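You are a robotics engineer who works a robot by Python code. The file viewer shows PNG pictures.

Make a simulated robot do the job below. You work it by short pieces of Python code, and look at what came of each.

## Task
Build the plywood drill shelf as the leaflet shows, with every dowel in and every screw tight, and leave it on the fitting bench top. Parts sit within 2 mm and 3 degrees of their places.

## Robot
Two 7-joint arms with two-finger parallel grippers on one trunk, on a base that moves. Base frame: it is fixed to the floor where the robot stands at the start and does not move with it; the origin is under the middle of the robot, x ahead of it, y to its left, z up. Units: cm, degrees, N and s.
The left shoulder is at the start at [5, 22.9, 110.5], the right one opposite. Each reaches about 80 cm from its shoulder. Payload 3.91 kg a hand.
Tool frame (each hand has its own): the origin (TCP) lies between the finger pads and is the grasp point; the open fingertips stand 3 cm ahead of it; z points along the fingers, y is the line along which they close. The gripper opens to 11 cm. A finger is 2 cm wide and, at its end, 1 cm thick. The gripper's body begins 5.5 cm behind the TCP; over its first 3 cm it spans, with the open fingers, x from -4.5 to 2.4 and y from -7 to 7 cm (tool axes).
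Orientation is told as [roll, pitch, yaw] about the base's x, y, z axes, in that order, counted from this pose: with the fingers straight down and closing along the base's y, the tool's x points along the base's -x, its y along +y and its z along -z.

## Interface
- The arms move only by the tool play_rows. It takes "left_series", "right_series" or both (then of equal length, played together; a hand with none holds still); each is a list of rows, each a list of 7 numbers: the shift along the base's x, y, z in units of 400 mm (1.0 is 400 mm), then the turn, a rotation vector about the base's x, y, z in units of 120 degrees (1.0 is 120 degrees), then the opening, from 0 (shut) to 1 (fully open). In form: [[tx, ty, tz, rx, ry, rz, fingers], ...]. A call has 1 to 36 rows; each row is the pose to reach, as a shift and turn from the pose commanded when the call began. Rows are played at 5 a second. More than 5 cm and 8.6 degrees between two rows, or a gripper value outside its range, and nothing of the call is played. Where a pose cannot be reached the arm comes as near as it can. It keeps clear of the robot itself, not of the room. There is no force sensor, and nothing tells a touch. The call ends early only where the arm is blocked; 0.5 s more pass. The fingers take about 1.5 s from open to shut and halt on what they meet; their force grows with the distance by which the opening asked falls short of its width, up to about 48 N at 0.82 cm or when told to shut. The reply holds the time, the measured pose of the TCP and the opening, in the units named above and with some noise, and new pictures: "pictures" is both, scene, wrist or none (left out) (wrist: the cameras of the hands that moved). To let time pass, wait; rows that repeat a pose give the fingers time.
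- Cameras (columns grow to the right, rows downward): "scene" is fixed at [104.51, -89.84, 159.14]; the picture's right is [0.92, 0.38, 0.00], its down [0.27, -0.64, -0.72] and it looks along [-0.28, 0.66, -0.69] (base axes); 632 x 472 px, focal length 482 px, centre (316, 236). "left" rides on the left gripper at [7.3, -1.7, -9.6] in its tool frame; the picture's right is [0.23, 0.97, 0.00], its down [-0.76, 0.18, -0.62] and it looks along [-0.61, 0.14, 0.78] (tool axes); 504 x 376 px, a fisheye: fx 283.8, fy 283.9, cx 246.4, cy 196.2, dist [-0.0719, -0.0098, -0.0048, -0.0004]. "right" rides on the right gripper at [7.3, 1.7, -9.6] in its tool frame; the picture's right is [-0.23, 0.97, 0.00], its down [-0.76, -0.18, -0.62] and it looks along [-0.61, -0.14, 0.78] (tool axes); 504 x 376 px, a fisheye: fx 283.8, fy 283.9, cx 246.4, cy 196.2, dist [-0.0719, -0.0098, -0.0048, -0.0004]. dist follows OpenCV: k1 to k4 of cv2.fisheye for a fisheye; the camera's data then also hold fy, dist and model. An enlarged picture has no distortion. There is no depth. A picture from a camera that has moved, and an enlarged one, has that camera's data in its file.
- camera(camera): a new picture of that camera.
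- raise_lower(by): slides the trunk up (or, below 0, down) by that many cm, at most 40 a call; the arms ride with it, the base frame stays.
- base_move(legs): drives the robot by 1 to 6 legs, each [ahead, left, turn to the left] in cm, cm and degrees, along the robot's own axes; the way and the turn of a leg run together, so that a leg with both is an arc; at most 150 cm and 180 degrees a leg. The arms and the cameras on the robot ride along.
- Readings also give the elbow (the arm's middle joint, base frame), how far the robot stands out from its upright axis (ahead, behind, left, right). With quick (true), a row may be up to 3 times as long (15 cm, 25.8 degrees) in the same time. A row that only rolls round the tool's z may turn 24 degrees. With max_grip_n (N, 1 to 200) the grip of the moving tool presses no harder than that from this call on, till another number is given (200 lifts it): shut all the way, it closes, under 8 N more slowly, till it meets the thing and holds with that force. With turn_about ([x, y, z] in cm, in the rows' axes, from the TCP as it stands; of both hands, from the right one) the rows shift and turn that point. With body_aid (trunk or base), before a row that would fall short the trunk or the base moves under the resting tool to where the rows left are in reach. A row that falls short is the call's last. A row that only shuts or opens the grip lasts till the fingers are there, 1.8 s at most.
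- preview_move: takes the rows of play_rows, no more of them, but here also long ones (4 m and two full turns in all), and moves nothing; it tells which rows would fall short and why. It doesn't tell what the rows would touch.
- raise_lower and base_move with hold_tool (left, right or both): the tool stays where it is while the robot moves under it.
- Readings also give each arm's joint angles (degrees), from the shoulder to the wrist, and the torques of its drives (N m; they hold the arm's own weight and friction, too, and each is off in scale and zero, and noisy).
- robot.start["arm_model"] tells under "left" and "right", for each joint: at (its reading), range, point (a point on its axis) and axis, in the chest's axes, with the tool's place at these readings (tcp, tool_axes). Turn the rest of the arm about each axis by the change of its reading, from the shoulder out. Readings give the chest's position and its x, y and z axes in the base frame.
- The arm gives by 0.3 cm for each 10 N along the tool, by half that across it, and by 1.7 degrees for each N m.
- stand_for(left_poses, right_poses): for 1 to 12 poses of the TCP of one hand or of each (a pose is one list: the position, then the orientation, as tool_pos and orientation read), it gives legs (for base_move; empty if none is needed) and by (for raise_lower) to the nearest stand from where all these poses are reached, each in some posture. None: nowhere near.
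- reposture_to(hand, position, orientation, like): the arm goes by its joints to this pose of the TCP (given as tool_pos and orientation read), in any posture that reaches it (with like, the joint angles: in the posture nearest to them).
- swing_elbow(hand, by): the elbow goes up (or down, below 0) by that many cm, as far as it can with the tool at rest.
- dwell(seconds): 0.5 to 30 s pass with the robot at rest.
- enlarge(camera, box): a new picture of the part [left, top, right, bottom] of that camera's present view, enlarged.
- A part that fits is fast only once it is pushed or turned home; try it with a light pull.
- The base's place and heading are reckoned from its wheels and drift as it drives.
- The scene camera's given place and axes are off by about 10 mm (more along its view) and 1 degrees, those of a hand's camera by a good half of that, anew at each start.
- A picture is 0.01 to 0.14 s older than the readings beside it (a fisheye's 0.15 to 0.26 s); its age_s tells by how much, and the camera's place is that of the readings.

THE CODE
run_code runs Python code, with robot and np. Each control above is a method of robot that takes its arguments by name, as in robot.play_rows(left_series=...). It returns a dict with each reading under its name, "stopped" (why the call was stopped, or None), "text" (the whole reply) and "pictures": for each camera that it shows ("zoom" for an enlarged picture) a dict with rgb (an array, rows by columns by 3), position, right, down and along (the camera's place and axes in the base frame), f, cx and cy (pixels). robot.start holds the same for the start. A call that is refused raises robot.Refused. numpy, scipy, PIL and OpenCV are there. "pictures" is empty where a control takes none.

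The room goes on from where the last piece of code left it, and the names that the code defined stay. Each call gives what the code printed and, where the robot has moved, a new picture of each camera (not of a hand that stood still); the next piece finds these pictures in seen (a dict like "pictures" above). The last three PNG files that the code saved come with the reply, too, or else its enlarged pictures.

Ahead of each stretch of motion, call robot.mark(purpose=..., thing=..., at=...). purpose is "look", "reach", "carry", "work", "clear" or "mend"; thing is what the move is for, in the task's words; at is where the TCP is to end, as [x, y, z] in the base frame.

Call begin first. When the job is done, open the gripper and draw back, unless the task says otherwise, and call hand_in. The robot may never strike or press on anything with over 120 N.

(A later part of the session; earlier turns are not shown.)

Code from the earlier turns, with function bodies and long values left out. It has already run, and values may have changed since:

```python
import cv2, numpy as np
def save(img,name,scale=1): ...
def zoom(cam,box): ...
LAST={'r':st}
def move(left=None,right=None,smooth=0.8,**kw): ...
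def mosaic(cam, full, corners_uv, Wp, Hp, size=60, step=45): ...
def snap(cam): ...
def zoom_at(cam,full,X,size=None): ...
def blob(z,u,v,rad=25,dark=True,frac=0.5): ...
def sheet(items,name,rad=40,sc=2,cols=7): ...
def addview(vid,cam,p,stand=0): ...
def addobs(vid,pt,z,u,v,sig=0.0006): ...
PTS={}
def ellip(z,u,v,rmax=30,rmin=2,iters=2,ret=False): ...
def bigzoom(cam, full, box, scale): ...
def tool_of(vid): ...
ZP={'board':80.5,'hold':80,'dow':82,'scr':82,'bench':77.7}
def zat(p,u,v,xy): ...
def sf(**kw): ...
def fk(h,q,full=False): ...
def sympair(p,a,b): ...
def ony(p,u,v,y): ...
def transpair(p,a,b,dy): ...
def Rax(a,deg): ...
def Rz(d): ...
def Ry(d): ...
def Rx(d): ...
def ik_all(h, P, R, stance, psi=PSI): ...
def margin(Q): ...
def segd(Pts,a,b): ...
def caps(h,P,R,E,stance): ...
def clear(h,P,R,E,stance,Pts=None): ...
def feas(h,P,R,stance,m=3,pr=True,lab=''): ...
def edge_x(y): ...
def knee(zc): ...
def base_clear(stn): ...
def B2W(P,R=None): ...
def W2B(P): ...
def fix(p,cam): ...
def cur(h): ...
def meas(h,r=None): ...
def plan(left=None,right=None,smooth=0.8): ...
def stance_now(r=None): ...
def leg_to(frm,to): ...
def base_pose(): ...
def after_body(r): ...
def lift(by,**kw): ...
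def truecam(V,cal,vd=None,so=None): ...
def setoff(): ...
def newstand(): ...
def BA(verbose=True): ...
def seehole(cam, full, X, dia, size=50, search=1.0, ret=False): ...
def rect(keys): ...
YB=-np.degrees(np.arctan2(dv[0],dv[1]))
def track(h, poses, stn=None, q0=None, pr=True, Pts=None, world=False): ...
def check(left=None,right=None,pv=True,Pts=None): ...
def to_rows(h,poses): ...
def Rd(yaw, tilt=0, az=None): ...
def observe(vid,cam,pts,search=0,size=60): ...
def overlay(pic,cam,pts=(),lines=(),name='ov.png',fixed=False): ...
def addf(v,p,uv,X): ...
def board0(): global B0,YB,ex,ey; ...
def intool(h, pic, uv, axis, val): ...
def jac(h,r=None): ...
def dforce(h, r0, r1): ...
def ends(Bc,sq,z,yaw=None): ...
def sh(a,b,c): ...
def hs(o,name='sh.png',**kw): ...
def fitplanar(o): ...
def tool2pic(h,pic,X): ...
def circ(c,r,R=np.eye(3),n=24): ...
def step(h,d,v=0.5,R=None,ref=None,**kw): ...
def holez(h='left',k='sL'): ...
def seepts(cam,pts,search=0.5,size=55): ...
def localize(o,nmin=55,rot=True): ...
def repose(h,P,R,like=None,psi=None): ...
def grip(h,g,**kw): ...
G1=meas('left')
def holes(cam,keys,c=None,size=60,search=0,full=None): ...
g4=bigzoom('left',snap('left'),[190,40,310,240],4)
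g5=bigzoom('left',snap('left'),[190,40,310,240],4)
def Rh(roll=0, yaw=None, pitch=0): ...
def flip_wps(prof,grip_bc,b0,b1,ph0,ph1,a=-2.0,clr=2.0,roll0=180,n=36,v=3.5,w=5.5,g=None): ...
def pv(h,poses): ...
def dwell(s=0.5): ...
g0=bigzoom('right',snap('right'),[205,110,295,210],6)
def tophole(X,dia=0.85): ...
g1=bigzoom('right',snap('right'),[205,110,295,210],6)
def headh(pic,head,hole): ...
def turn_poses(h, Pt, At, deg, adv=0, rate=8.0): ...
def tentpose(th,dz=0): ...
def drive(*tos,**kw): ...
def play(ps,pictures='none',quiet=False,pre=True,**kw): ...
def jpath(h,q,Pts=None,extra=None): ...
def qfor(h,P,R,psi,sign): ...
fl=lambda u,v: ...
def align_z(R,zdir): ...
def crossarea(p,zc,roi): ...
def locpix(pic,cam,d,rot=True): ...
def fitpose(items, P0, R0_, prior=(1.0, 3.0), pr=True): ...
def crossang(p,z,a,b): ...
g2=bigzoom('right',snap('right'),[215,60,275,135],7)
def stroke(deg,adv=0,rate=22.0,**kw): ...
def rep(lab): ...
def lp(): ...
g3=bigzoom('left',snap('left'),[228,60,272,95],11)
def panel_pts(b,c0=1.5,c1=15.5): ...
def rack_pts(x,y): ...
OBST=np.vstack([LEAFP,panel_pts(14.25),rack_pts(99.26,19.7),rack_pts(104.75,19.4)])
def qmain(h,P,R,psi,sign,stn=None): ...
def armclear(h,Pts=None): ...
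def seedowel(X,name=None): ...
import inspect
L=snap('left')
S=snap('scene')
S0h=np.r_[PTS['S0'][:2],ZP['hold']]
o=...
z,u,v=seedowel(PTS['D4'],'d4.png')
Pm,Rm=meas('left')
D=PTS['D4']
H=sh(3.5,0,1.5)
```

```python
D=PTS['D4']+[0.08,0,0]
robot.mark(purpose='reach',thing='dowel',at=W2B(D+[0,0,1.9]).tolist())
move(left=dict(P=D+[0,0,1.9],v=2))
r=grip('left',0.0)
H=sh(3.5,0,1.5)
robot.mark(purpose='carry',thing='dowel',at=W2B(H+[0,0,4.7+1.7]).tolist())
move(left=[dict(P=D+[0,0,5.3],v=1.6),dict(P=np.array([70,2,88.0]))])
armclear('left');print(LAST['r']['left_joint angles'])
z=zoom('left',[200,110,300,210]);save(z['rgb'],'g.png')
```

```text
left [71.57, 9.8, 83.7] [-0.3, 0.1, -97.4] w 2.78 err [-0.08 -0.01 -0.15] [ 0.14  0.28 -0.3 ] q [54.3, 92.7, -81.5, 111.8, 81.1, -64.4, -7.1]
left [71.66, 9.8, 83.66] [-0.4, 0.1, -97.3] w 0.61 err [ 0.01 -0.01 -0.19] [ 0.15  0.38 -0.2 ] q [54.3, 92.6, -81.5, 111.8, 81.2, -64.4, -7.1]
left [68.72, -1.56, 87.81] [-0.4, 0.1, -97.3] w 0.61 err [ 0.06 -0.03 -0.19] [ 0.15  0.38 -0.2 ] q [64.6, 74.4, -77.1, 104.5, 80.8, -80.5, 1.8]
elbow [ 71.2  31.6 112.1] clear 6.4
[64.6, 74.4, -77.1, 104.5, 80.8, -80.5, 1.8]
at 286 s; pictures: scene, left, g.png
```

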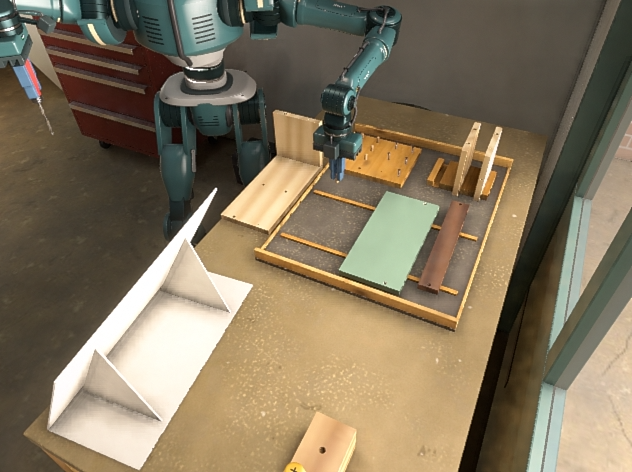

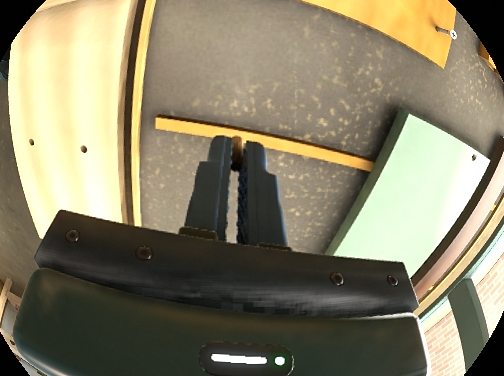

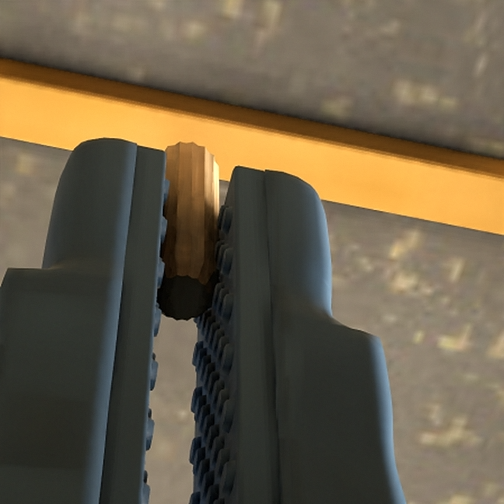

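```python
move(left=dict(P=H+[0,0,4.7+1.7]));armclear('left');dwell()
def dowview(Hw,name='dv.png'):
    z=zoom('left',[200,90,300,190]);Pm,Rm=meas('left')
    im=overlay(z,'left',[Hw],name=None)
    for zz in (1.7,4.7):
        c=np.array([[0.4*np.cos(t),0.4*np.sin(t),zz] for t in np.linspace(0,6.3,30)]);uv=tool2pic('left',z,c)
        cv2.polylines(im,[np.round(uv*16).astype(np.int32)],False,(0,255,0),1,cv2.LINE_AA,4)
    save(im,name,2);return z
z=dowview(H)
o=holes('left',['dMn','dMf'],search=0.5);hs(o)
```

```text
left [55.33, -4.77, 85.57] [-0.1, 0.2, -97.3] w 0.61 err [-0.13  0.08 -0.15] [ 0.21  0.07 -0.2 ] q [64.5, 60.1, -81.3, 115.2, 72.9, -83.2, 26.9]
elbow [ 70.9  24.3 108.9] clear 4.4
left dMn 72 [49.98 -1.35 79.32] d [-0.03  0.17  0.  ]
left dMf 70 [56.96 -1.88 79.32] d [-0.03  0.14  0.  ]
at 288 s; pictures: scene, left, dv.png, sh.png
```

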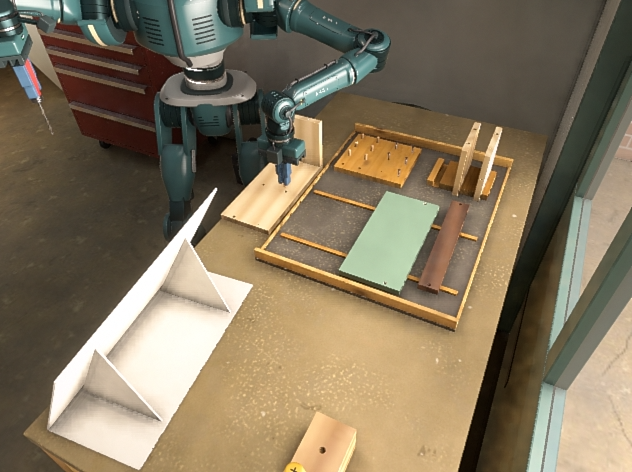

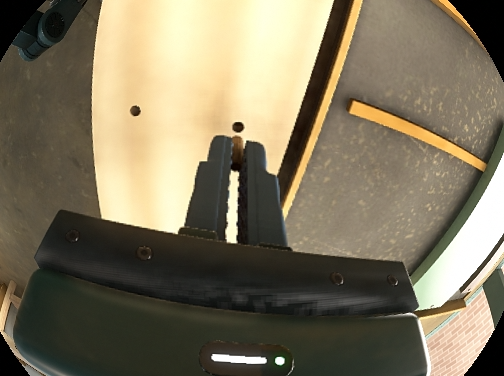

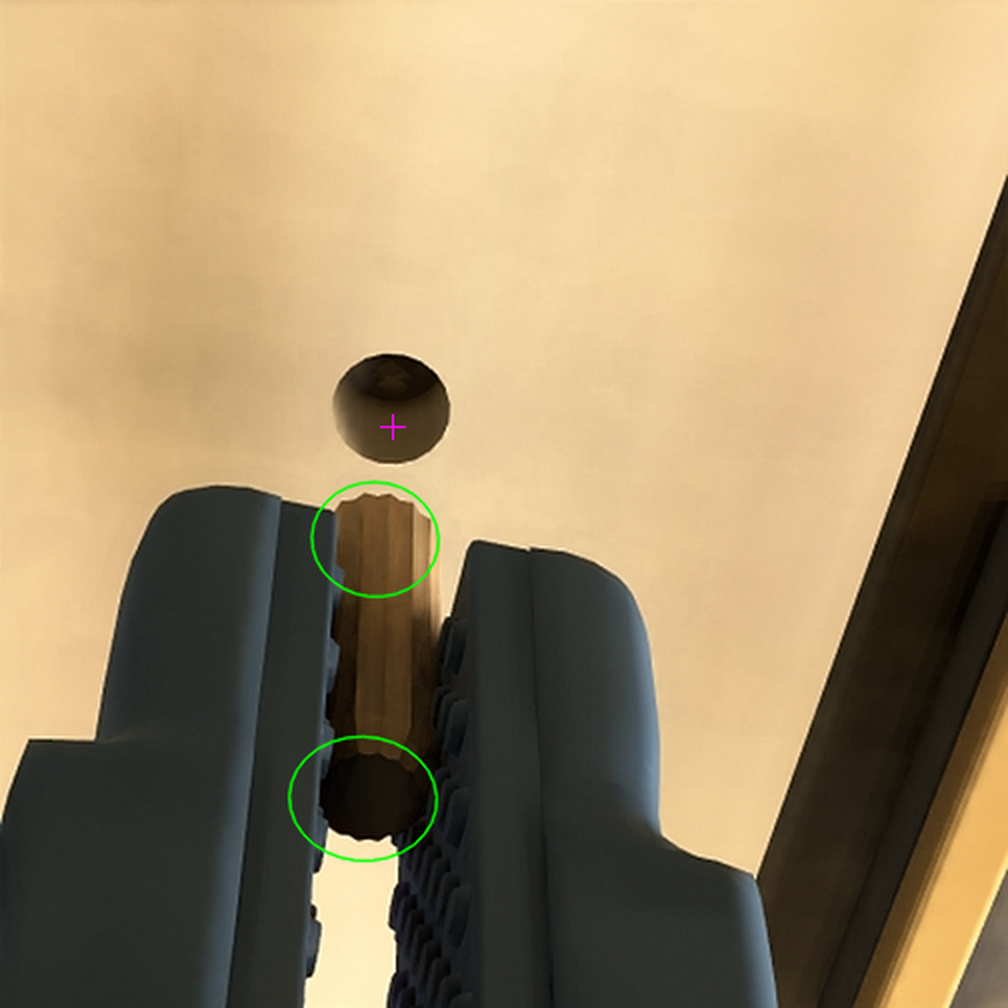

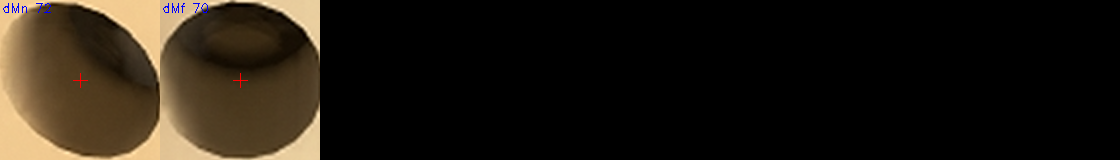

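```python
Pm,Rm=meas('left');ht=intool('left',z,(196,204),2,Pm[2]-79.32);dt=intool('left',z,(189,398.5),2,1.7);print(ht,dt)
d=Rm@np.array([ht[0]-dt[0],ht[1]-(dt[1]-0.01),0]);print(d)
robot.mark(purpose='carry',thing='dowel',at=W2B(H+[0,0,3.7]).tolist())
step('left',[d[0],d[1],-1.25],v=0.7);dwell();r0=LAST['r']
z=dowview(o[1]['X'])
```

```text
[0.18 0.05 6.26] [0.03 0.08 1.7 ]
[-0.01  0.15  0.  ]
left cmd [56.98 -1.86 84.47] meas [57.06 -1.92 84.33] err [ 0.08 -0.06 -0.14] rot [ 0.21  0.09 -0.2 ] w 0.61 F
at 289 s; pictures: scene, left, dv.png
```

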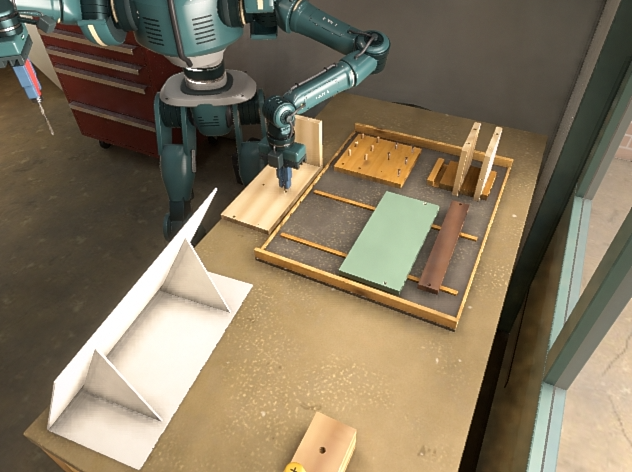

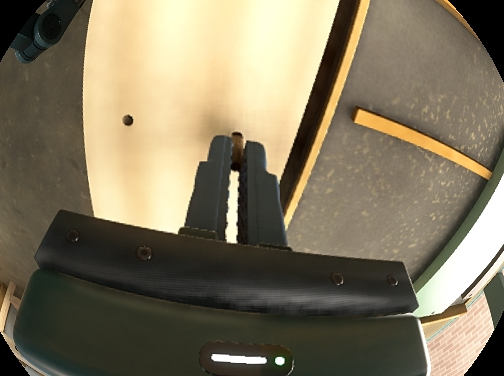

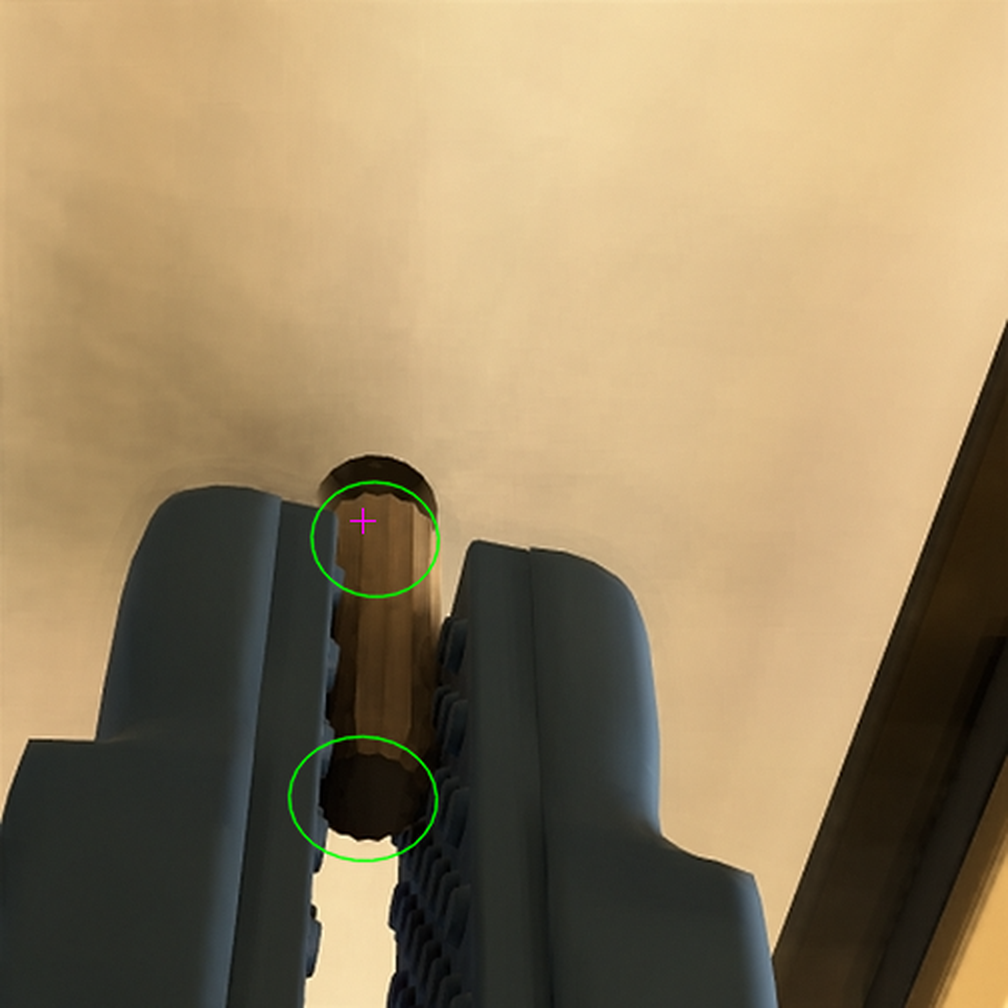

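```python
Pm,Rm=meas('left');ht=intool('left',z,(377.5/2,511/2),2,Pm[2]-79.32);print(ht)
robot.mark(purpose='work',thing='dowel',at=W2B(H+[0,0,3.0]).tolist())
step('left',[-0.05,0,-2.2],v=0.45,ref=r0);dwell()
z=dowview(o[1]['X'])
print(meas('left')[0])
```

```text
[0.05 0.01 5.  ]
left cmd [56.93 -1.86 82.27] meas [56.96 -1.74 82.97] err [0.03 0.12 0.7 ] rot [-0.11 -0.09 -0.1 ] w 0.61 F [ -2.8  -0.3 -17.4]
[56.97 -1.75 82.95]
at 291 s; pictures: scene, left, dv.png
```

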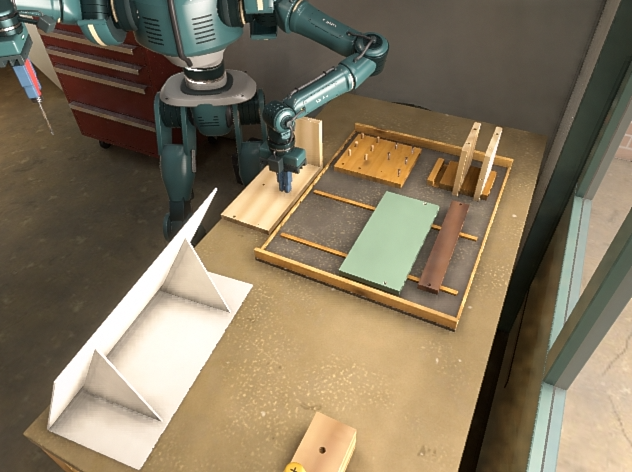

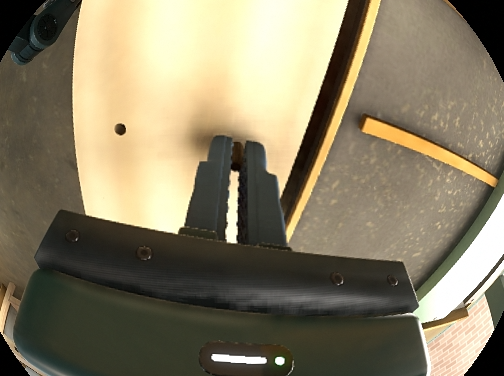

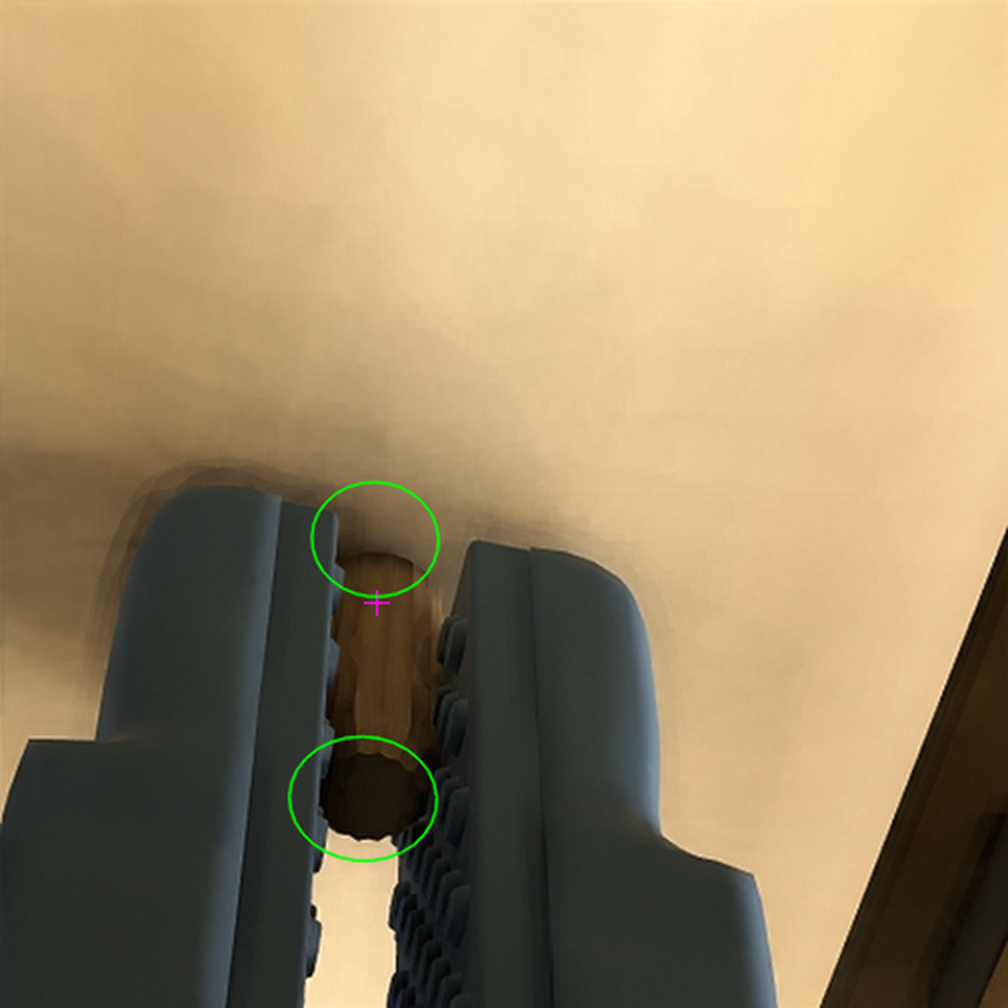

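```python
print('rim z',intool('left',z,(382/2,552/2),0,0.43),'top',intool('left',z,(189,398),0,0.03))
step('left',[0,0,-0.35],v=0.35,ref=r0);dwell()
z=dowview(o[1]['X']);print(meas('left')[0])
```

```text
rim z [ 0.43 -0.02  3.72] top [0.03 0.08 1.71]
left cmd [56.93 -1.86 81.92] meas [57.03 -1.86 82.78] err [ 0.1  -0.    0.86] rot [-0.21 -0.09 -0.1 ] w 0.64 F [ -3.2  -0.1 -18.6]
[57.03 -1.87 82.77]
at 293 s; pictures: scene, dv.png
```

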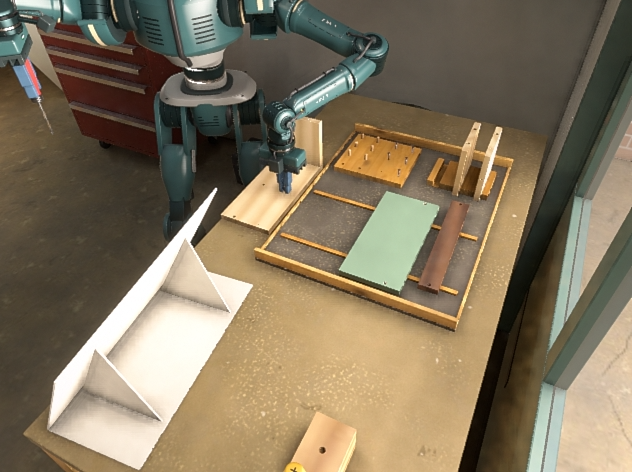

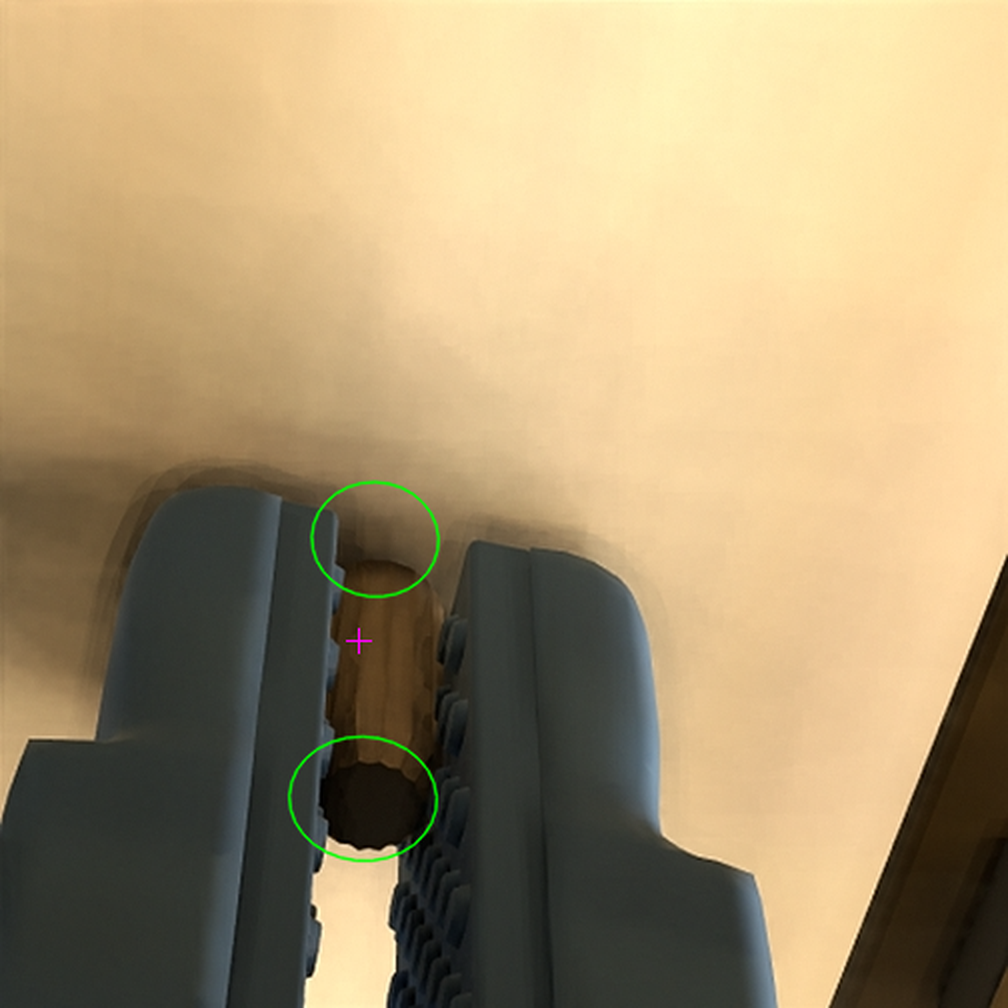

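```python
P,_=cur('left');CMF=P.copy()
robot.mark(purpose='clear',thing='dowel',at=W2B(P+[0,0,5]).tolist())
D=PTS['D5']+[0.08,0,0];g28=2.8/11
move(left=[dict(P=P+[0,0,0.9],v=0.9),dict(g=g28,n=2)],smooth=0.3,quiet=True)
robot.mark(purpose='reach',thing='dowel',at=W2B(D+[0,0,1.9]).tolist())
move(left=[dict(P=P+[0,0,4.5],v=2),dict(P=np.array([71,1,88.0])),dict(P=D+[0,-1.0,5.6]),dict(P=D+[0,0,4.6],v=2),dict(P=D+[0,0,1.9],v=1.6)])
armclear('left')
z=zoom('left',[200,90,300,190]);save(z['rgb'],'g.png')
```

```text
left [72.18, 14.61, 83.79] [0.0, 0.3, -97.2] w 2.78 err [-0.02  0.12 -0.06] [ 0.3  -0.04 -0.1 ] q [55.2, 100.9, -86.3, 115.4, 82.0, -59.9, -11.4]
elbow [ 67.6  43.8 118.1] clear 5.6
at 297 s; pictures: scene, left, g.png
```

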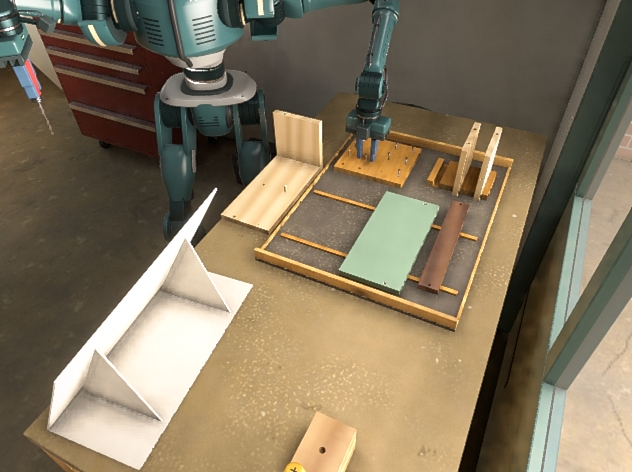

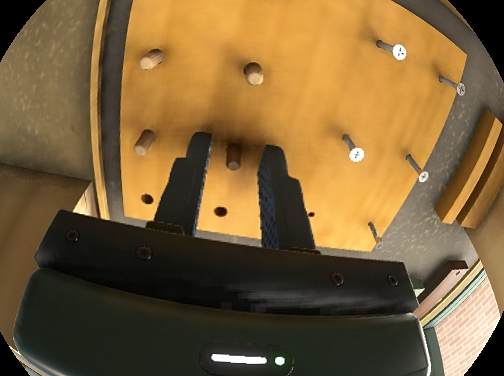

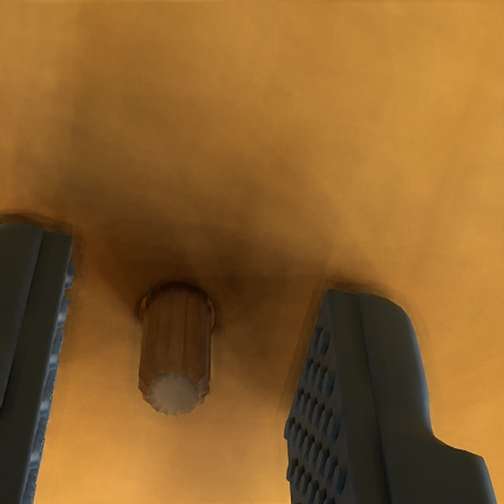

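```python
P,_=cur('left');P=P+[-0.15,0,0]
move(left=[dict(P=P,g=0.0,gv=0.26),dict(n=3)],smooth=0,quiet=True);print(LAST['r']['left_width'])
H=o[0]['X'].copy()
robot.mark(purpose='carry',thing='dowel',at=W2B(H+[0,0,3.7]).tolist())
move(left=[dict(P=P+[0,0,3.6],v=1.6),dict(P=np.array([70.5,1.5,88.0])),dict(P=np.array([62,-1.8,88.0])),dict(P=H+[1.0,0,7.6]),dict(P=H+[0,0,5.9],v=1.5)])
armclear('left');dwell();r0=LAST['r']
z=dowview(H)
```

```text
0.61
left [48.42, -3.75, 85.14] [0.1, -0.1, -97.2] w 0.61 err [-0.07  0.07 -0.08] [-0.11 -0.09 -0.1 ] q [62.8, 53.3, -82.8, 122.4, 68.4, -86.2, 40.6]
elbow [ 69.7  21.2 107.1] clear 3.9
at 302 s; pictures: scene, left, dv.png
```

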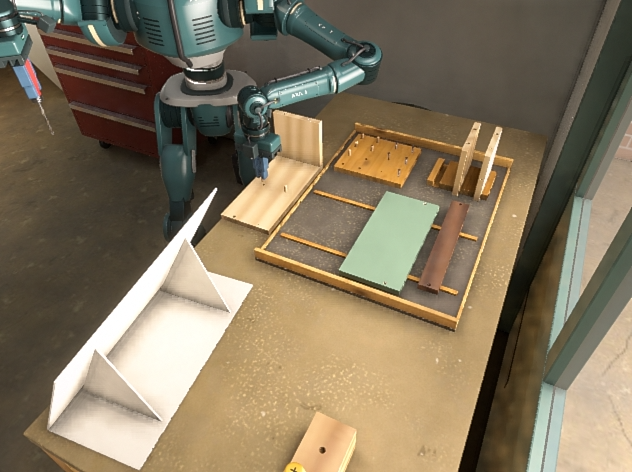

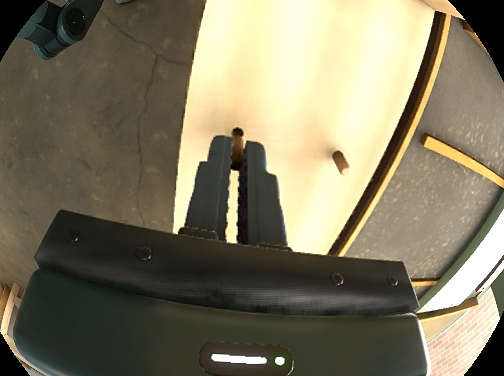

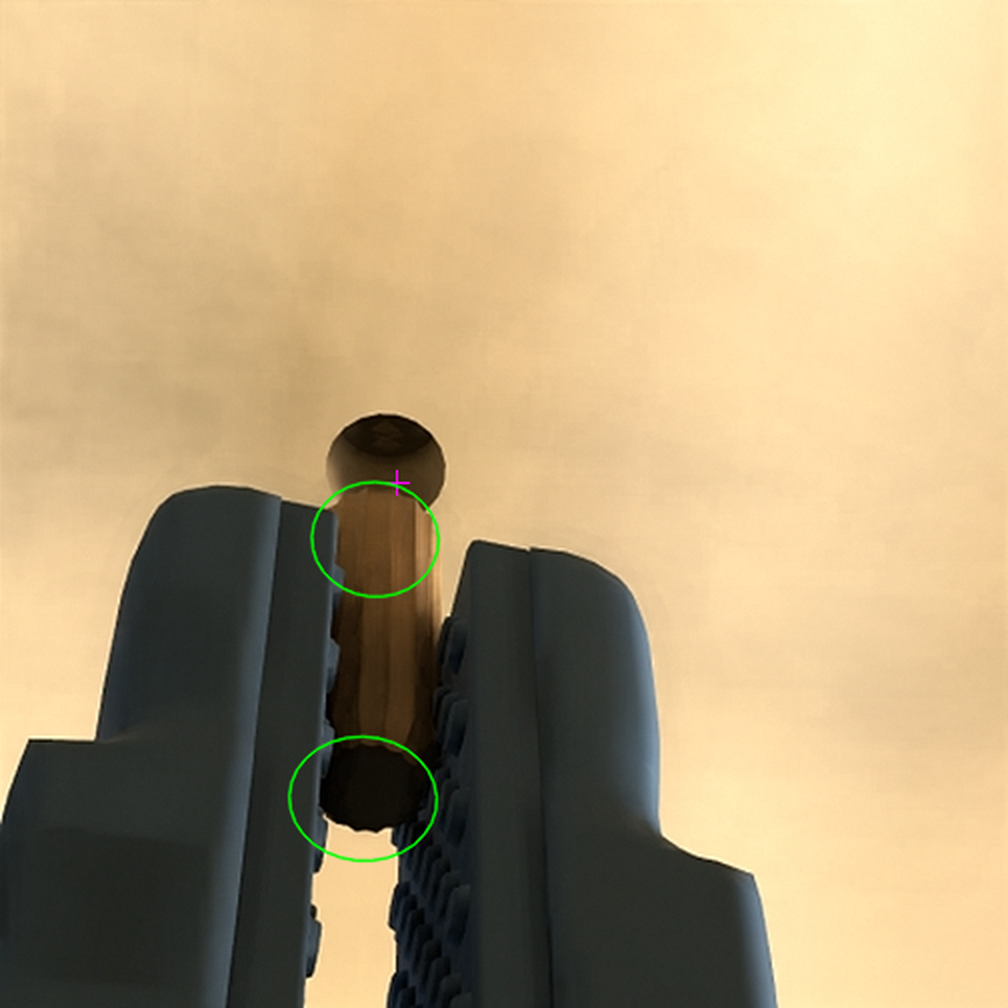

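```python
Pm,Rm=meas('left');ht=intool('left',z,(386/2,469/2),2,Pm[2]-79.32);dt=intool('left',z,(377/2,788/2),2,1.8);print(ht,dt)
d=Rm@np.array([ht[0]-dt[0],ht[1]-(dt[1]-0.01),0]);print(d)
assert np.abs(d).max()<0.2
P,_=cur('left');P=P+d*[1,1,0]
robot.mark(purpose='work',thing='dowel',at=W2B(H+[0,0,3.0]).tolist())
zhome=79.32-1+4.8+0.1
move(left=[dict(P=P+[0,0,-0.6],v=0.6),dict(P=np.r_[P[:2],zhome-1.15],v=0.5)],smooth=0.3);dwell()
print(meas('left')[0]-cur('left')[0],dforce('left',r0,LAST['r'])[:3])
z=dowview(H)
```

```text
[-0.06  0.07  5.83] [0.02 0.08 1.8 ]
[-0.   -0.08  0.  ]
left [48.45, -3.83, 82.77] [0.2, -0.2, -97.3] w 0.59 err [-0.03  0.07  0.7 ] [-0.22 -0.17 -0.2 ] q [60.3, 52.4, -84.0, 119.9, 65.4, -83.7, 39.7]
[-0.13 -0.06  0.41] [ -1.74  -4.27 -14.15]
at 304 s; pictures: scene, left, dv.png
```

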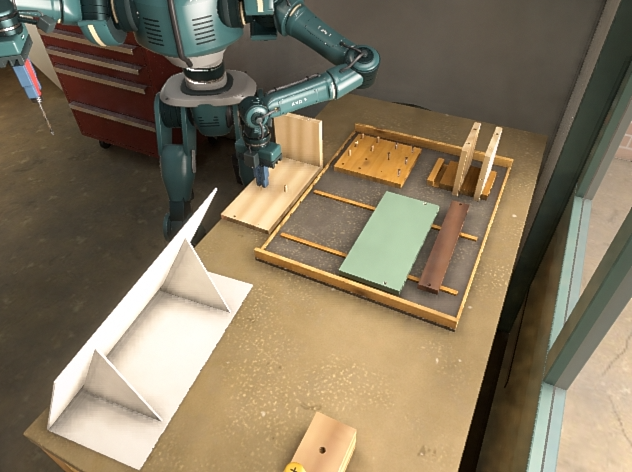

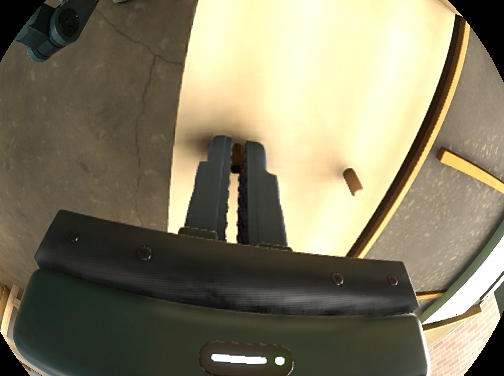

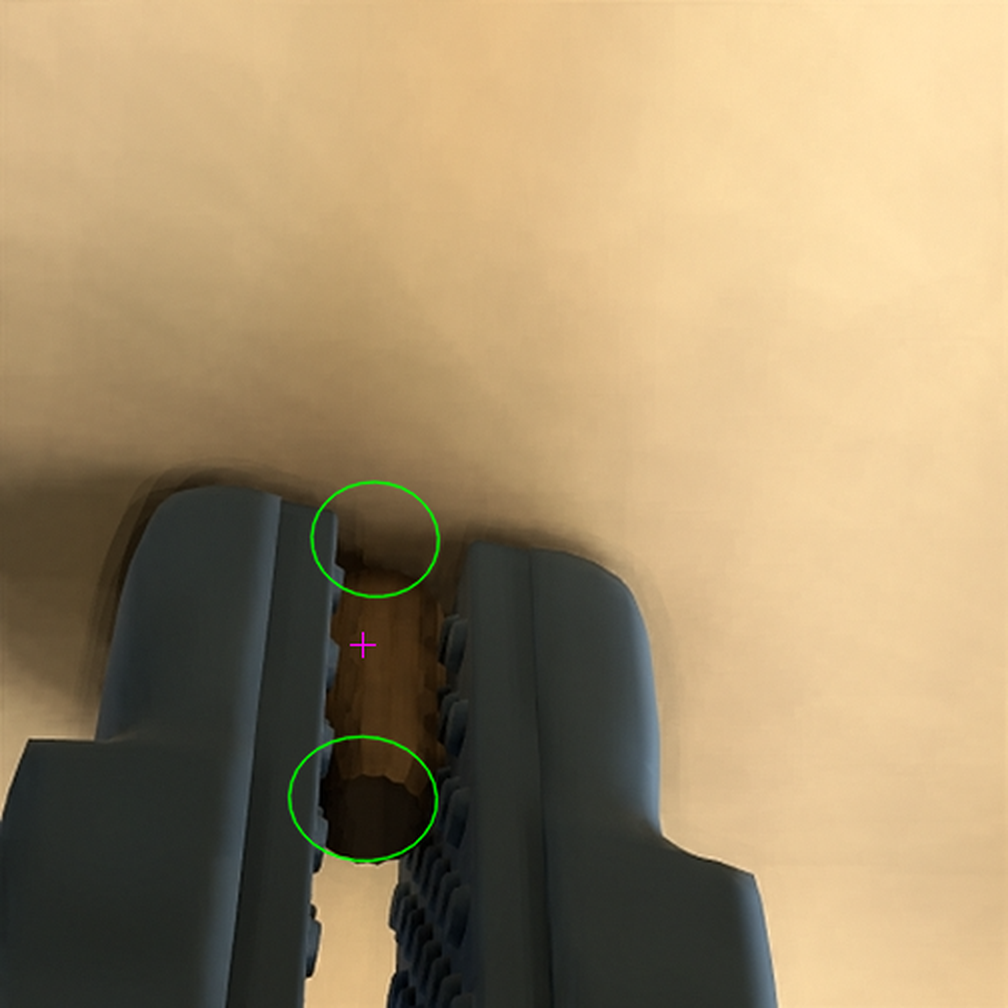

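```python
print('rim z',intool('left',z,(382/2,568/2),0,0.42),'top',intool('left',z,(378/2,820/2),0,0.02), meas('left')[0])
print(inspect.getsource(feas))
P2d=PTS['P2d'];eyr=Rz(YB)[:,1]
print('G1',G1,g0,g1,g2,g3,g4,g5 if not isinstance(g5,dict) else '')
stn=stance_now();print(stn)
for a in (-1.5,0,):
  for tilt in (0,3,6):
    G=P2d-eyr*(3.5+a)+[0,0,-4.8]
    for dz in (0,3,5.5,7):
        feas('left',G+[0,0,dz],Rd(YB-90,tilt),stn,lab='a%.1f t%d dz%.1f'%(a,tilt,dz))
```

```text
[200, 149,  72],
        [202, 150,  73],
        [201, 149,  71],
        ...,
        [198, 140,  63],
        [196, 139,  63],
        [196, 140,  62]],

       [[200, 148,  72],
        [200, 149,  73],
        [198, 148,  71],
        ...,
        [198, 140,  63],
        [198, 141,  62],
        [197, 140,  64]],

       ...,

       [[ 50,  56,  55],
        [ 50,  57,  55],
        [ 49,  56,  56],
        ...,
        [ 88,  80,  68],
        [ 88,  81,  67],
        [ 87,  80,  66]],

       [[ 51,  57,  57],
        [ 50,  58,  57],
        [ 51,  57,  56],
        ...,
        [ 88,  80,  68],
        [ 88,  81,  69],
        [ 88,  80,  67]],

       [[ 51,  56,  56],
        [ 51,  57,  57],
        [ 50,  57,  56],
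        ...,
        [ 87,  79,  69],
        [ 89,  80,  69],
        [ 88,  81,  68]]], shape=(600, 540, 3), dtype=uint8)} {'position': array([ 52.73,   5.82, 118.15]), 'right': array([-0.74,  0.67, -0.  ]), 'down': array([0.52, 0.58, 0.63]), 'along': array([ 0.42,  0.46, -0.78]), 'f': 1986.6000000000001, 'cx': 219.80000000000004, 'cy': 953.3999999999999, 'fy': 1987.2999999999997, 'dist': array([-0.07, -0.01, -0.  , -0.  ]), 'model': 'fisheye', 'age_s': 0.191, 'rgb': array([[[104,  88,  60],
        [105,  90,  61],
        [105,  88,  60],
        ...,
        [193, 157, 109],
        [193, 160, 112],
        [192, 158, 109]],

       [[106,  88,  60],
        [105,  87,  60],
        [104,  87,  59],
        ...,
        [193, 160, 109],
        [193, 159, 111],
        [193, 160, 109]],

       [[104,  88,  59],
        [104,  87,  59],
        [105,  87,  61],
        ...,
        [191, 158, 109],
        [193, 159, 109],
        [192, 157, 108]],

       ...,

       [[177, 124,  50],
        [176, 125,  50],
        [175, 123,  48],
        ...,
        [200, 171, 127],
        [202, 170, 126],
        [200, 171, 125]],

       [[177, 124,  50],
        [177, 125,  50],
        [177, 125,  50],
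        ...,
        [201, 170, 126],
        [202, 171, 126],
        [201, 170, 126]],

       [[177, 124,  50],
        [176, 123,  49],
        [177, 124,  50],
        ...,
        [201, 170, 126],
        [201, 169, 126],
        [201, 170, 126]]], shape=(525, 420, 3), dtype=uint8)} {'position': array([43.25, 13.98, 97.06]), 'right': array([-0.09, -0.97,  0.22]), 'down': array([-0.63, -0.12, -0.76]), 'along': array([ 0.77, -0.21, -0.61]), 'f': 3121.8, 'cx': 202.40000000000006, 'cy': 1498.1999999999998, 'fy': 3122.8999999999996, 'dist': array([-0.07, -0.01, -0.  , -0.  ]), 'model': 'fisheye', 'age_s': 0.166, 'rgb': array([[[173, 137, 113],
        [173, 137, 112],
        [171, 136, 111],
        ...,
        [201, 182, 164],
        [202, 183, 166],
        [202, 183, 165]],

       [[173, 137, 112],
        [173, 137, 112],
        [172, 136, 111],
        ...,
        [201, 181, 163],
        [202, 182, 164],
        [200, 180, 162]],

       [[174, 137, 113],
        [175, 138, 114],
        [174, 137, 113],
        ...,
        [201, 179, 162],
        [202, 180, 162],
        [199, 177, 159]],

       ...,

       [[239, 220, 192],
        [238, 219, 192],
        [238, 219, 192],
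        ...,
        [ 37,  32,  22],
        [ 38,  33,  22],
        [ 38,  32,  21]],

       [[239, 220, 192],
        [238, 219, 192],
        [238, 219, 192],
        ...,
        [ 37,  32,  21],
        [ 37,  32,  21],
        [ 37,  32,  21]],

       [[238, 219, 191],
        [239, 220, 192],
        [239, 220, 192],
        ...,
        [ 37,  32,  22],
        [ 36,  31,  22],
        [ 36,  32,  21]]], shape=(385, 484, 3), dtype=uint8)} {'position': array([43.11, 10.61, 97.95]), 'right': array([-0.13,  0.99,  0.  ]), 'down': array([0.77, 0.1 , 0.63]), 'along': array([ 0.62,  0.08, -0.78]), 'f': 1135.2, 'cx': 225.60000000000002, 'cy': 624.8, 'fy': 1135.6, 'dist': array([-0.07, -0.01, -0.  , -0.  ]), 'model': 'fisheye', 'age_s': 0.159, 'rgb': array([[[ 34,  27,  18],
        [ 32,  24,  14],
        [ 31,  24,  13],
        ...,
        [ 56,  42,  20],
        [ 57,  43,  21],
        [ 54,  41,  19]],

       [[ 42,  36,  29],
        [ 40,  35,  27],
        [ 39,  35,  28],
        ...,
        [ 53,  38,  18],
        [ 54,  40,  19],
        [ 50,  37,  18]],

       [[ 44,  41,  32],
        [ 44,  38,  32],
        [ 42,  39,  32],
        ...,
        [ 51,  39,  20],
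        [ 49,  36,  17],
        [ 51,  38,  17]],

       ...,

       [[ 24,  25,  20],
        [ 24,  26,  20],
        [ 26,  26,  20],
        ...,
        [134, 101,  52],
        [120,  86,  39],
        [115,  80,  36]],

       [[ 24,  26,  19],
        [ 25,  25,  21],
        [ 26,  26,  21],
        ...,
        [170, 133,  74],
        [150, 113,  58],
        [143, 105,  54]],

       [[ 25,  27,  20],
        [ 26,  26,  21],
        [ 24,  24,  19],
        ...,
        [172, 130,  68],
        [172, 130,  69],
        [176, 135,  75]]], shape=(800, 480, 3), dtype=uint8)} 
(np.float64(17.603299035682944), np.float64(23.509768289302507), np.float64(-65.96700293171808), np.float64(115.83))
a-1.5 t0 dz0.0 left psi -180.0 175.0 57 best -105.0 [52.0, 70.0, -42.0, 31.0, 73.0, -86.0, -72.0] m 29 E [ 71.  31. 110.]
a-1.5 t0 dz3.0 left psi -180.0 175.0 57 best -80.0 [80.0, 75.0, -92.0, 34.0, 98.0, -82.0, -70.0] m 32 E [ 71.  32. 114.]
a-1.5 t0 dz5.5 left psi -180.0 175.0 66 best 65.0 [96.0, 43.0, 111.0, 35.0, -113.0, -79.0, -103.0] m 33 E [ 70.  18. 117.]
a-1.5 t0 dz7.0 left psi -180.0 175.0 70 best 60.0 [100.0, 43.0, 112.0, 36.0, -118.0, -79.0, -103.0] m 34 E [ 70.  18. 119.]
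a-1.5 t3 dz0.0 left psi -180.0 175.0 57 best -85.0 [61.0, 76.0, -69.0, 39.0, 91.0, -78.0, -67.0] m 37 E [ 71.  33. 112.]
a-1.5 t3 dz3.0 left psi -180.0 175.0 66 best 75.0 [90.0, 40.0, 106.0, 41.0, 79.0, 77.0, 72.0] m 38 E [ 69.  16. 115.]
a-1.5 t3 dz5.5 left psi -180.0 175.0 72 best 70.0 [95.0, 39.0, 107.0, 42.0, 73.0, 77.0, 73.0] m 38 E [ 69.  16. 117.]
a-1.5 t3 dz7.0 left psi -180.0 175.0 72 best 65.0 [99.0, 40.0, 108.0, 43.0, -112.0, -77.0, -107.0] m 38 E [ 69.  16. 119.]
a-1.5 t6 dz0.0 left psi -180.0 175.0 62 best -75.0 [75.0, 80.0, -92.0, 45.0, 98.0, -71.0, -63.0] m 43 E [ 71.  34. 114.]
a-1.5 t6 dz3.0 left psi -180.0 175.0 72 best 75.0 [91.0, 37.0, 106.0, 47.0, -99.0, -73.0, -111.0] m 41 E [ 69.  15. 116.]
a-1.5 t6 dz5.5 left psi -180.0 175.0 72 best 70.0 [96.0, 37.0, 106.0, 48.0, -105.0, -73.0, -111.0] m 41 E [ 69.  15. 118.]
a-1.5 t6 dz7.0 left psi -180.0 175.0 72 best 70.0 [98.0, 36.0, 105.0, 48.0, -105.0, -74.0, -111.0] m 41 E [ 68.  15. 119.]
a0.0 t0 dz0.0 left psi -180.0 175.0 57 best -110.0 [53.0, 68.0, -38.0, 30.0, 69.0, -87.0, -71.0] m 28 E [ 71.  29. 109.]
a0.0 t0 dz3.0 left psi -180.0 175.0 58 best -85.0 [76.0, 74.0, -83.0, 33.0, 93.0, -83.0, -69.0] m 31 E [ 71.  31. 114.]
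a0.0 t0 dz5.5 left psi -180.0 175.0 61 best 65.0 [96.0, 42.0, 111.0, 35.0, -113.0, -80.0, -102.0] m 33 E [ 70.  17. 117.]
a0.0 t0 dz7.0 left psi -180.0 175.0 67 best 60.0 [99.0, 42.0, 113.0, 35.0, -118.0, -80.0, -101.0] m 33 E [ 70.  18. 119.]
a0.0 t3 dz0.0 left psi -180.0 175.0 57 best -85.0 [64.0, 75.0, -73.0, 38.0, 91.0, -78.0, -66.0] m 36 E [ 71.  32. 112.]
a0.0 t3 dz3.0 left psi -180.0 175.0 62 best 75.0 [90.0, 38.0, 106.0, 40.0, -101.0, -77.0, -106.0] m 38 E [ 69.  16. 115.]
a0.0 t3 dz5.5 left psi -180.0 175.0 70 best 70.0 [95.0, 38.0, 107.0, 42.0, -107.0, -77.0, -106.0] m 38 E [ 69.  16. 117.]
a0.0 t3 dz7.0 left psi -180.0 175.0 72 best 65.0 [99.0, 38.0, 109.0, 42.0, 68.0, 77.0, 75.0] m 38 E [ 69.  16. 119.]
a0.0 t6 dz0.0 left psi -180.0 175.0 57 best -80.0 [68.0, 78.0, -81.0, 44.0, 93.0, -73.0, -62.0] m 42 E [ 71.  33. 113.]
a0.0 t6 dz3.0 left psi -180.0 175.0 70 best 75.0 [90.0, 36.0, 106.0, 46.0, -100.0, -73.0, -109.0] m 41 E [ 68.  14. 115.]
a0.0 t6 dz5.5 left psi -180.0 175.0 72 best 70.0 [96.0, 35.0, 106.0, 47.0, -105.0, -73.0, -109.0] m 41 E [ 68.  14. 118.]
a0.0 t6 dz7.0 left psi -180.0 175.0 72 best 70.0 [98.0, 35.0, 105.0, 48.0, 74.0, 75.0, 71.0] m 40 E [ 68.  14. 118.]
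at 304 s; pictures: none, as the robot has not moved
```

```python
print('rim z',intool('left',z,(382/2,568/2),0,0.42),'top',intool('left',z,(378/2,820/2),0,0.02))
P,_=cur('left');CMN=P.copy()
AG=-1.5;G=P2d-eyr*(3.5+AG)+[0,0,-4.8];RK=Rd(YB-90)
robot.mark(purpose='clear',thing='dowel',at=W2B(P+[0,0,5]).tolist())
move(left=[dict(P=P+[0,0,0.7],v=0.9),dict(g=3.6/11,n=2)],smooth=0.3,quiet=True)
robot.mark(purpose='reach',thing='divider',at=W2B(G).tolist())
wl=[dict(P=P+[0,0,4.8],v=2),dict(P=np.array([69,0,95.0])),dict(P=G+[-6,-3,11.0],R=RK),dict(P=G+[0,0,9.2],v=2.5)]
check(left=wl,Pts=OBST)
move(left=wl);armclear('left');dwell()
o=seepts('left',[('P2d',PTS['P2d'],0.8),('P3d',PTS['P3d'],0.8)],search=0.5);hs(o)
```

```text
rim z [ 0.42 -0.01  3.55] top [0.02 0.09 1.49]
left n 19 min margin 16.9 min clear 1.0 max jump 10 end q [65.0, 74.0, -42.0, 36.0, 67.0, -98.0, -70.0] E [ 71.3  31.6 113. ] psi -114.0
every row is in reach
left [98.92, 16.11, 97.18] [0.0, 0.0, -96.8] w 3.54 err [-0.08 -0.02 -0.12] [ 0.   0.  -0.1] q [76.5, 77.1, -67.2, 37.4, 80.6, -93.3, -68.4]
elbow [ 71.3  32.3 114.7] clear 0.8
left P2d 42 [99.55 22.98 92.9 ] d [ 0.05 -0.25  0.  ]
left P3d 62 [105.08  22.66  92.89] d [ 0.09 -0.22  0.  ]
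at 310 s; pictures: scene, left, sh.png
```

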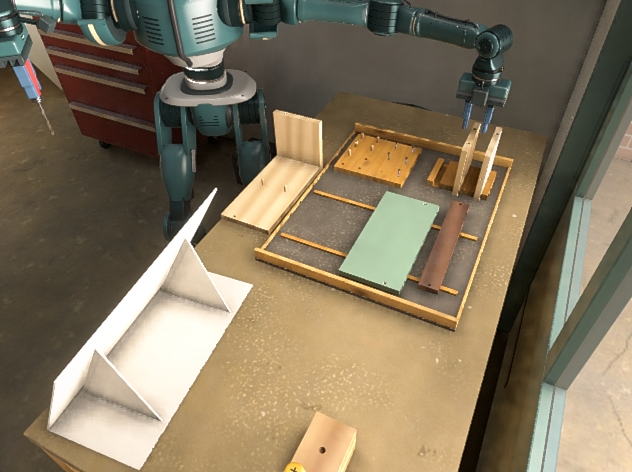

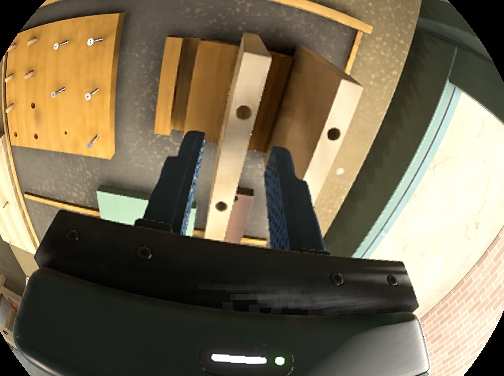

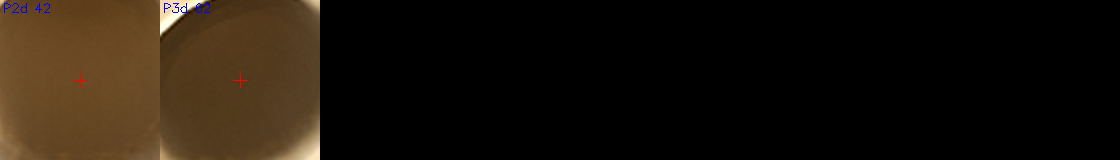

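```python
o=seepts('left',[('P2d',PTS['P2d'],0.8),('P3d',PTS['P3d'],0.8),('P2b',PTS['P2d']-7*eyr,0.8),('Hh0',PTS['Hh0'],0.8),('D4h',np.r_[PTS['D4'][:2],ZP['hold']],0.8),('D5h',np.r_[PTS['D5'][:2],ZP['hold']],0.8),('S1',PTS['S1'],0.75),('S4',PTS['S4'],0.75),('S5',PTS['S5'],0.75)],search=0.4,size=70)
save(np.concatenate([np.concatenate([overlay(a['z'],'left',[a['X']],name=None)[::2,::2] for a in o[i:i+3]],1) for i in (0,3,6)],0),'sh.png')
```

```text
left P2d 40 [99.56 23.   92.9 ] d [ 0.06 -0.24  0.  ]
left P3d 63 [105.07  22.66  92.89] d [ 0.09 -0.22  0.  ]
left P2b 59 [99.08 16.   92.9 ] d [ 0.03 -0.25  0.  ]
left Hh0 72 [67.16 13.6  80.31] d [-0.16 -0.16  0.  ]
left D4h 72 [72.18 13.26 80.31] d [-0.13 -0.22  0.  ]
left D5h 71 [72.5  17.98 80.31] d [-0.11 -0.21  0.  ]
left S1 72 [78.5 20.  82.5] d [-0.12 -0.14  0.  ]
left S4 72 [83.67 19.54 82.5 ] d [-0.06 -0.2   0.  ]
left S5 72 [83.97 25.71 82.5 ] d [-0.06 -0.13  0.  ]
at 310 s; pictures: sh.png
```

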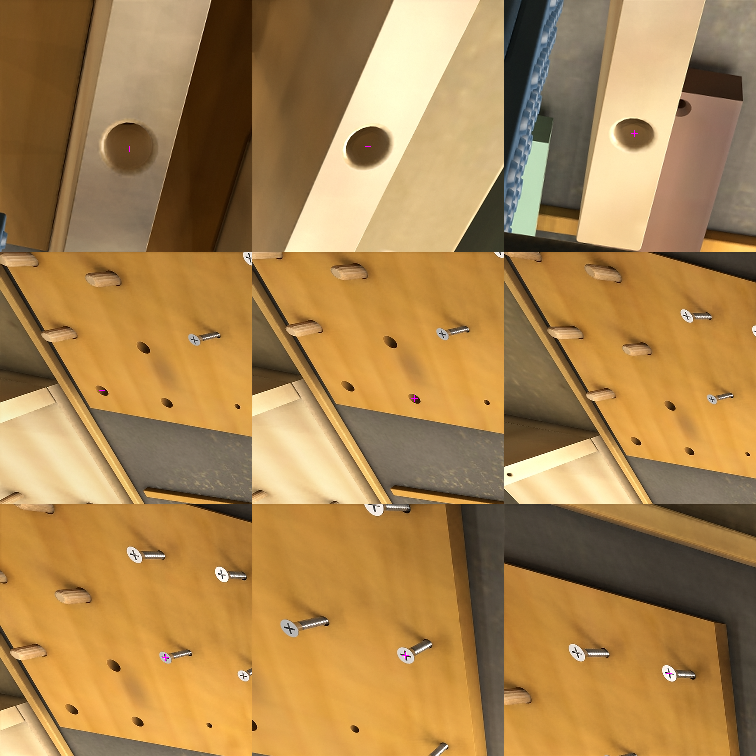

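```python
Pm,Rm=meas('left')
t1=intool('left',o[0]['z'],(o[0]['u'],o[0]['v']),2,Pm[2]-92.9);t2=intool('left',o[2]['z'],(o[2]['u'],o[2]['v']),2,Pm[2]-92.9);print(t1,t2)
P,R=cur('left');yc=t1[1]+(t2[1]-t1[1])*(t1[0])/(t1[0]-t2[0])
G=P+R@np.array([t1[0]-2.0,yc-0.07,0]);G[2]=92.9-4.8+0.1;print(G,yc)
move(left=[dict(P=G+[0,0,7.5],v=2),dict(P=G,v=2.2)],smooth=0.4)
grip('left',0.0);r0=LAST['r']
robot.mark(purpose='carry',thing='divider',at=W2B(sh(AG,0,15.5-4.8)).tolist())
move(left=dict(P=G+[0,0,6.0],v=1.5));armclear('left');dwell()
full=snap('left');z=bigzoom('left',full,[180,0,320,250],4);save(z['rgb'],'g.png')
print(dforce('left',r0,LAST['r']))
```

```text
[ 2.   -0.01  4.28] [-4.93 -0.04  4.28]
[99.28 21.25 88.2 ] -0.01570052244526266
left [98.98, 16.23, 88.14] [0.1, 0.0, -96.7] w 3.54 err [ 0.06  0.09 -0.06] [-0.01 -0.1   0.  ] q [61.6, 73.7, -67.2, 32.8, 89.6, -80.8, -70.2]
left [98.97, 16.2, 88.15] [0.1, 0.0, -96.7] w 1.48 err [ 0.05  0.06 -0.05] [-0.01 -0.1   0.  ] q [61.6, 73.7, -67.2, 32.7, 89.7, -80.9, -70.2]
left [99.02, 16.32, 94.01] [0.1, 0.1, -96.7] w 1.48 err [ 0.1   0.18 -0.19] [ 0.09 -0.11  0.  ] q [69.2, 77.1, -65.0, 37.9, 83.3, -89.1, -67.8]
elbow [ 71.7  32.6 113.9] clear -0.8
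[-1.57 -3.19  0.58  0.43 -0.27 -0.01]
at 314 s; pictures: scene, left, g.png
```

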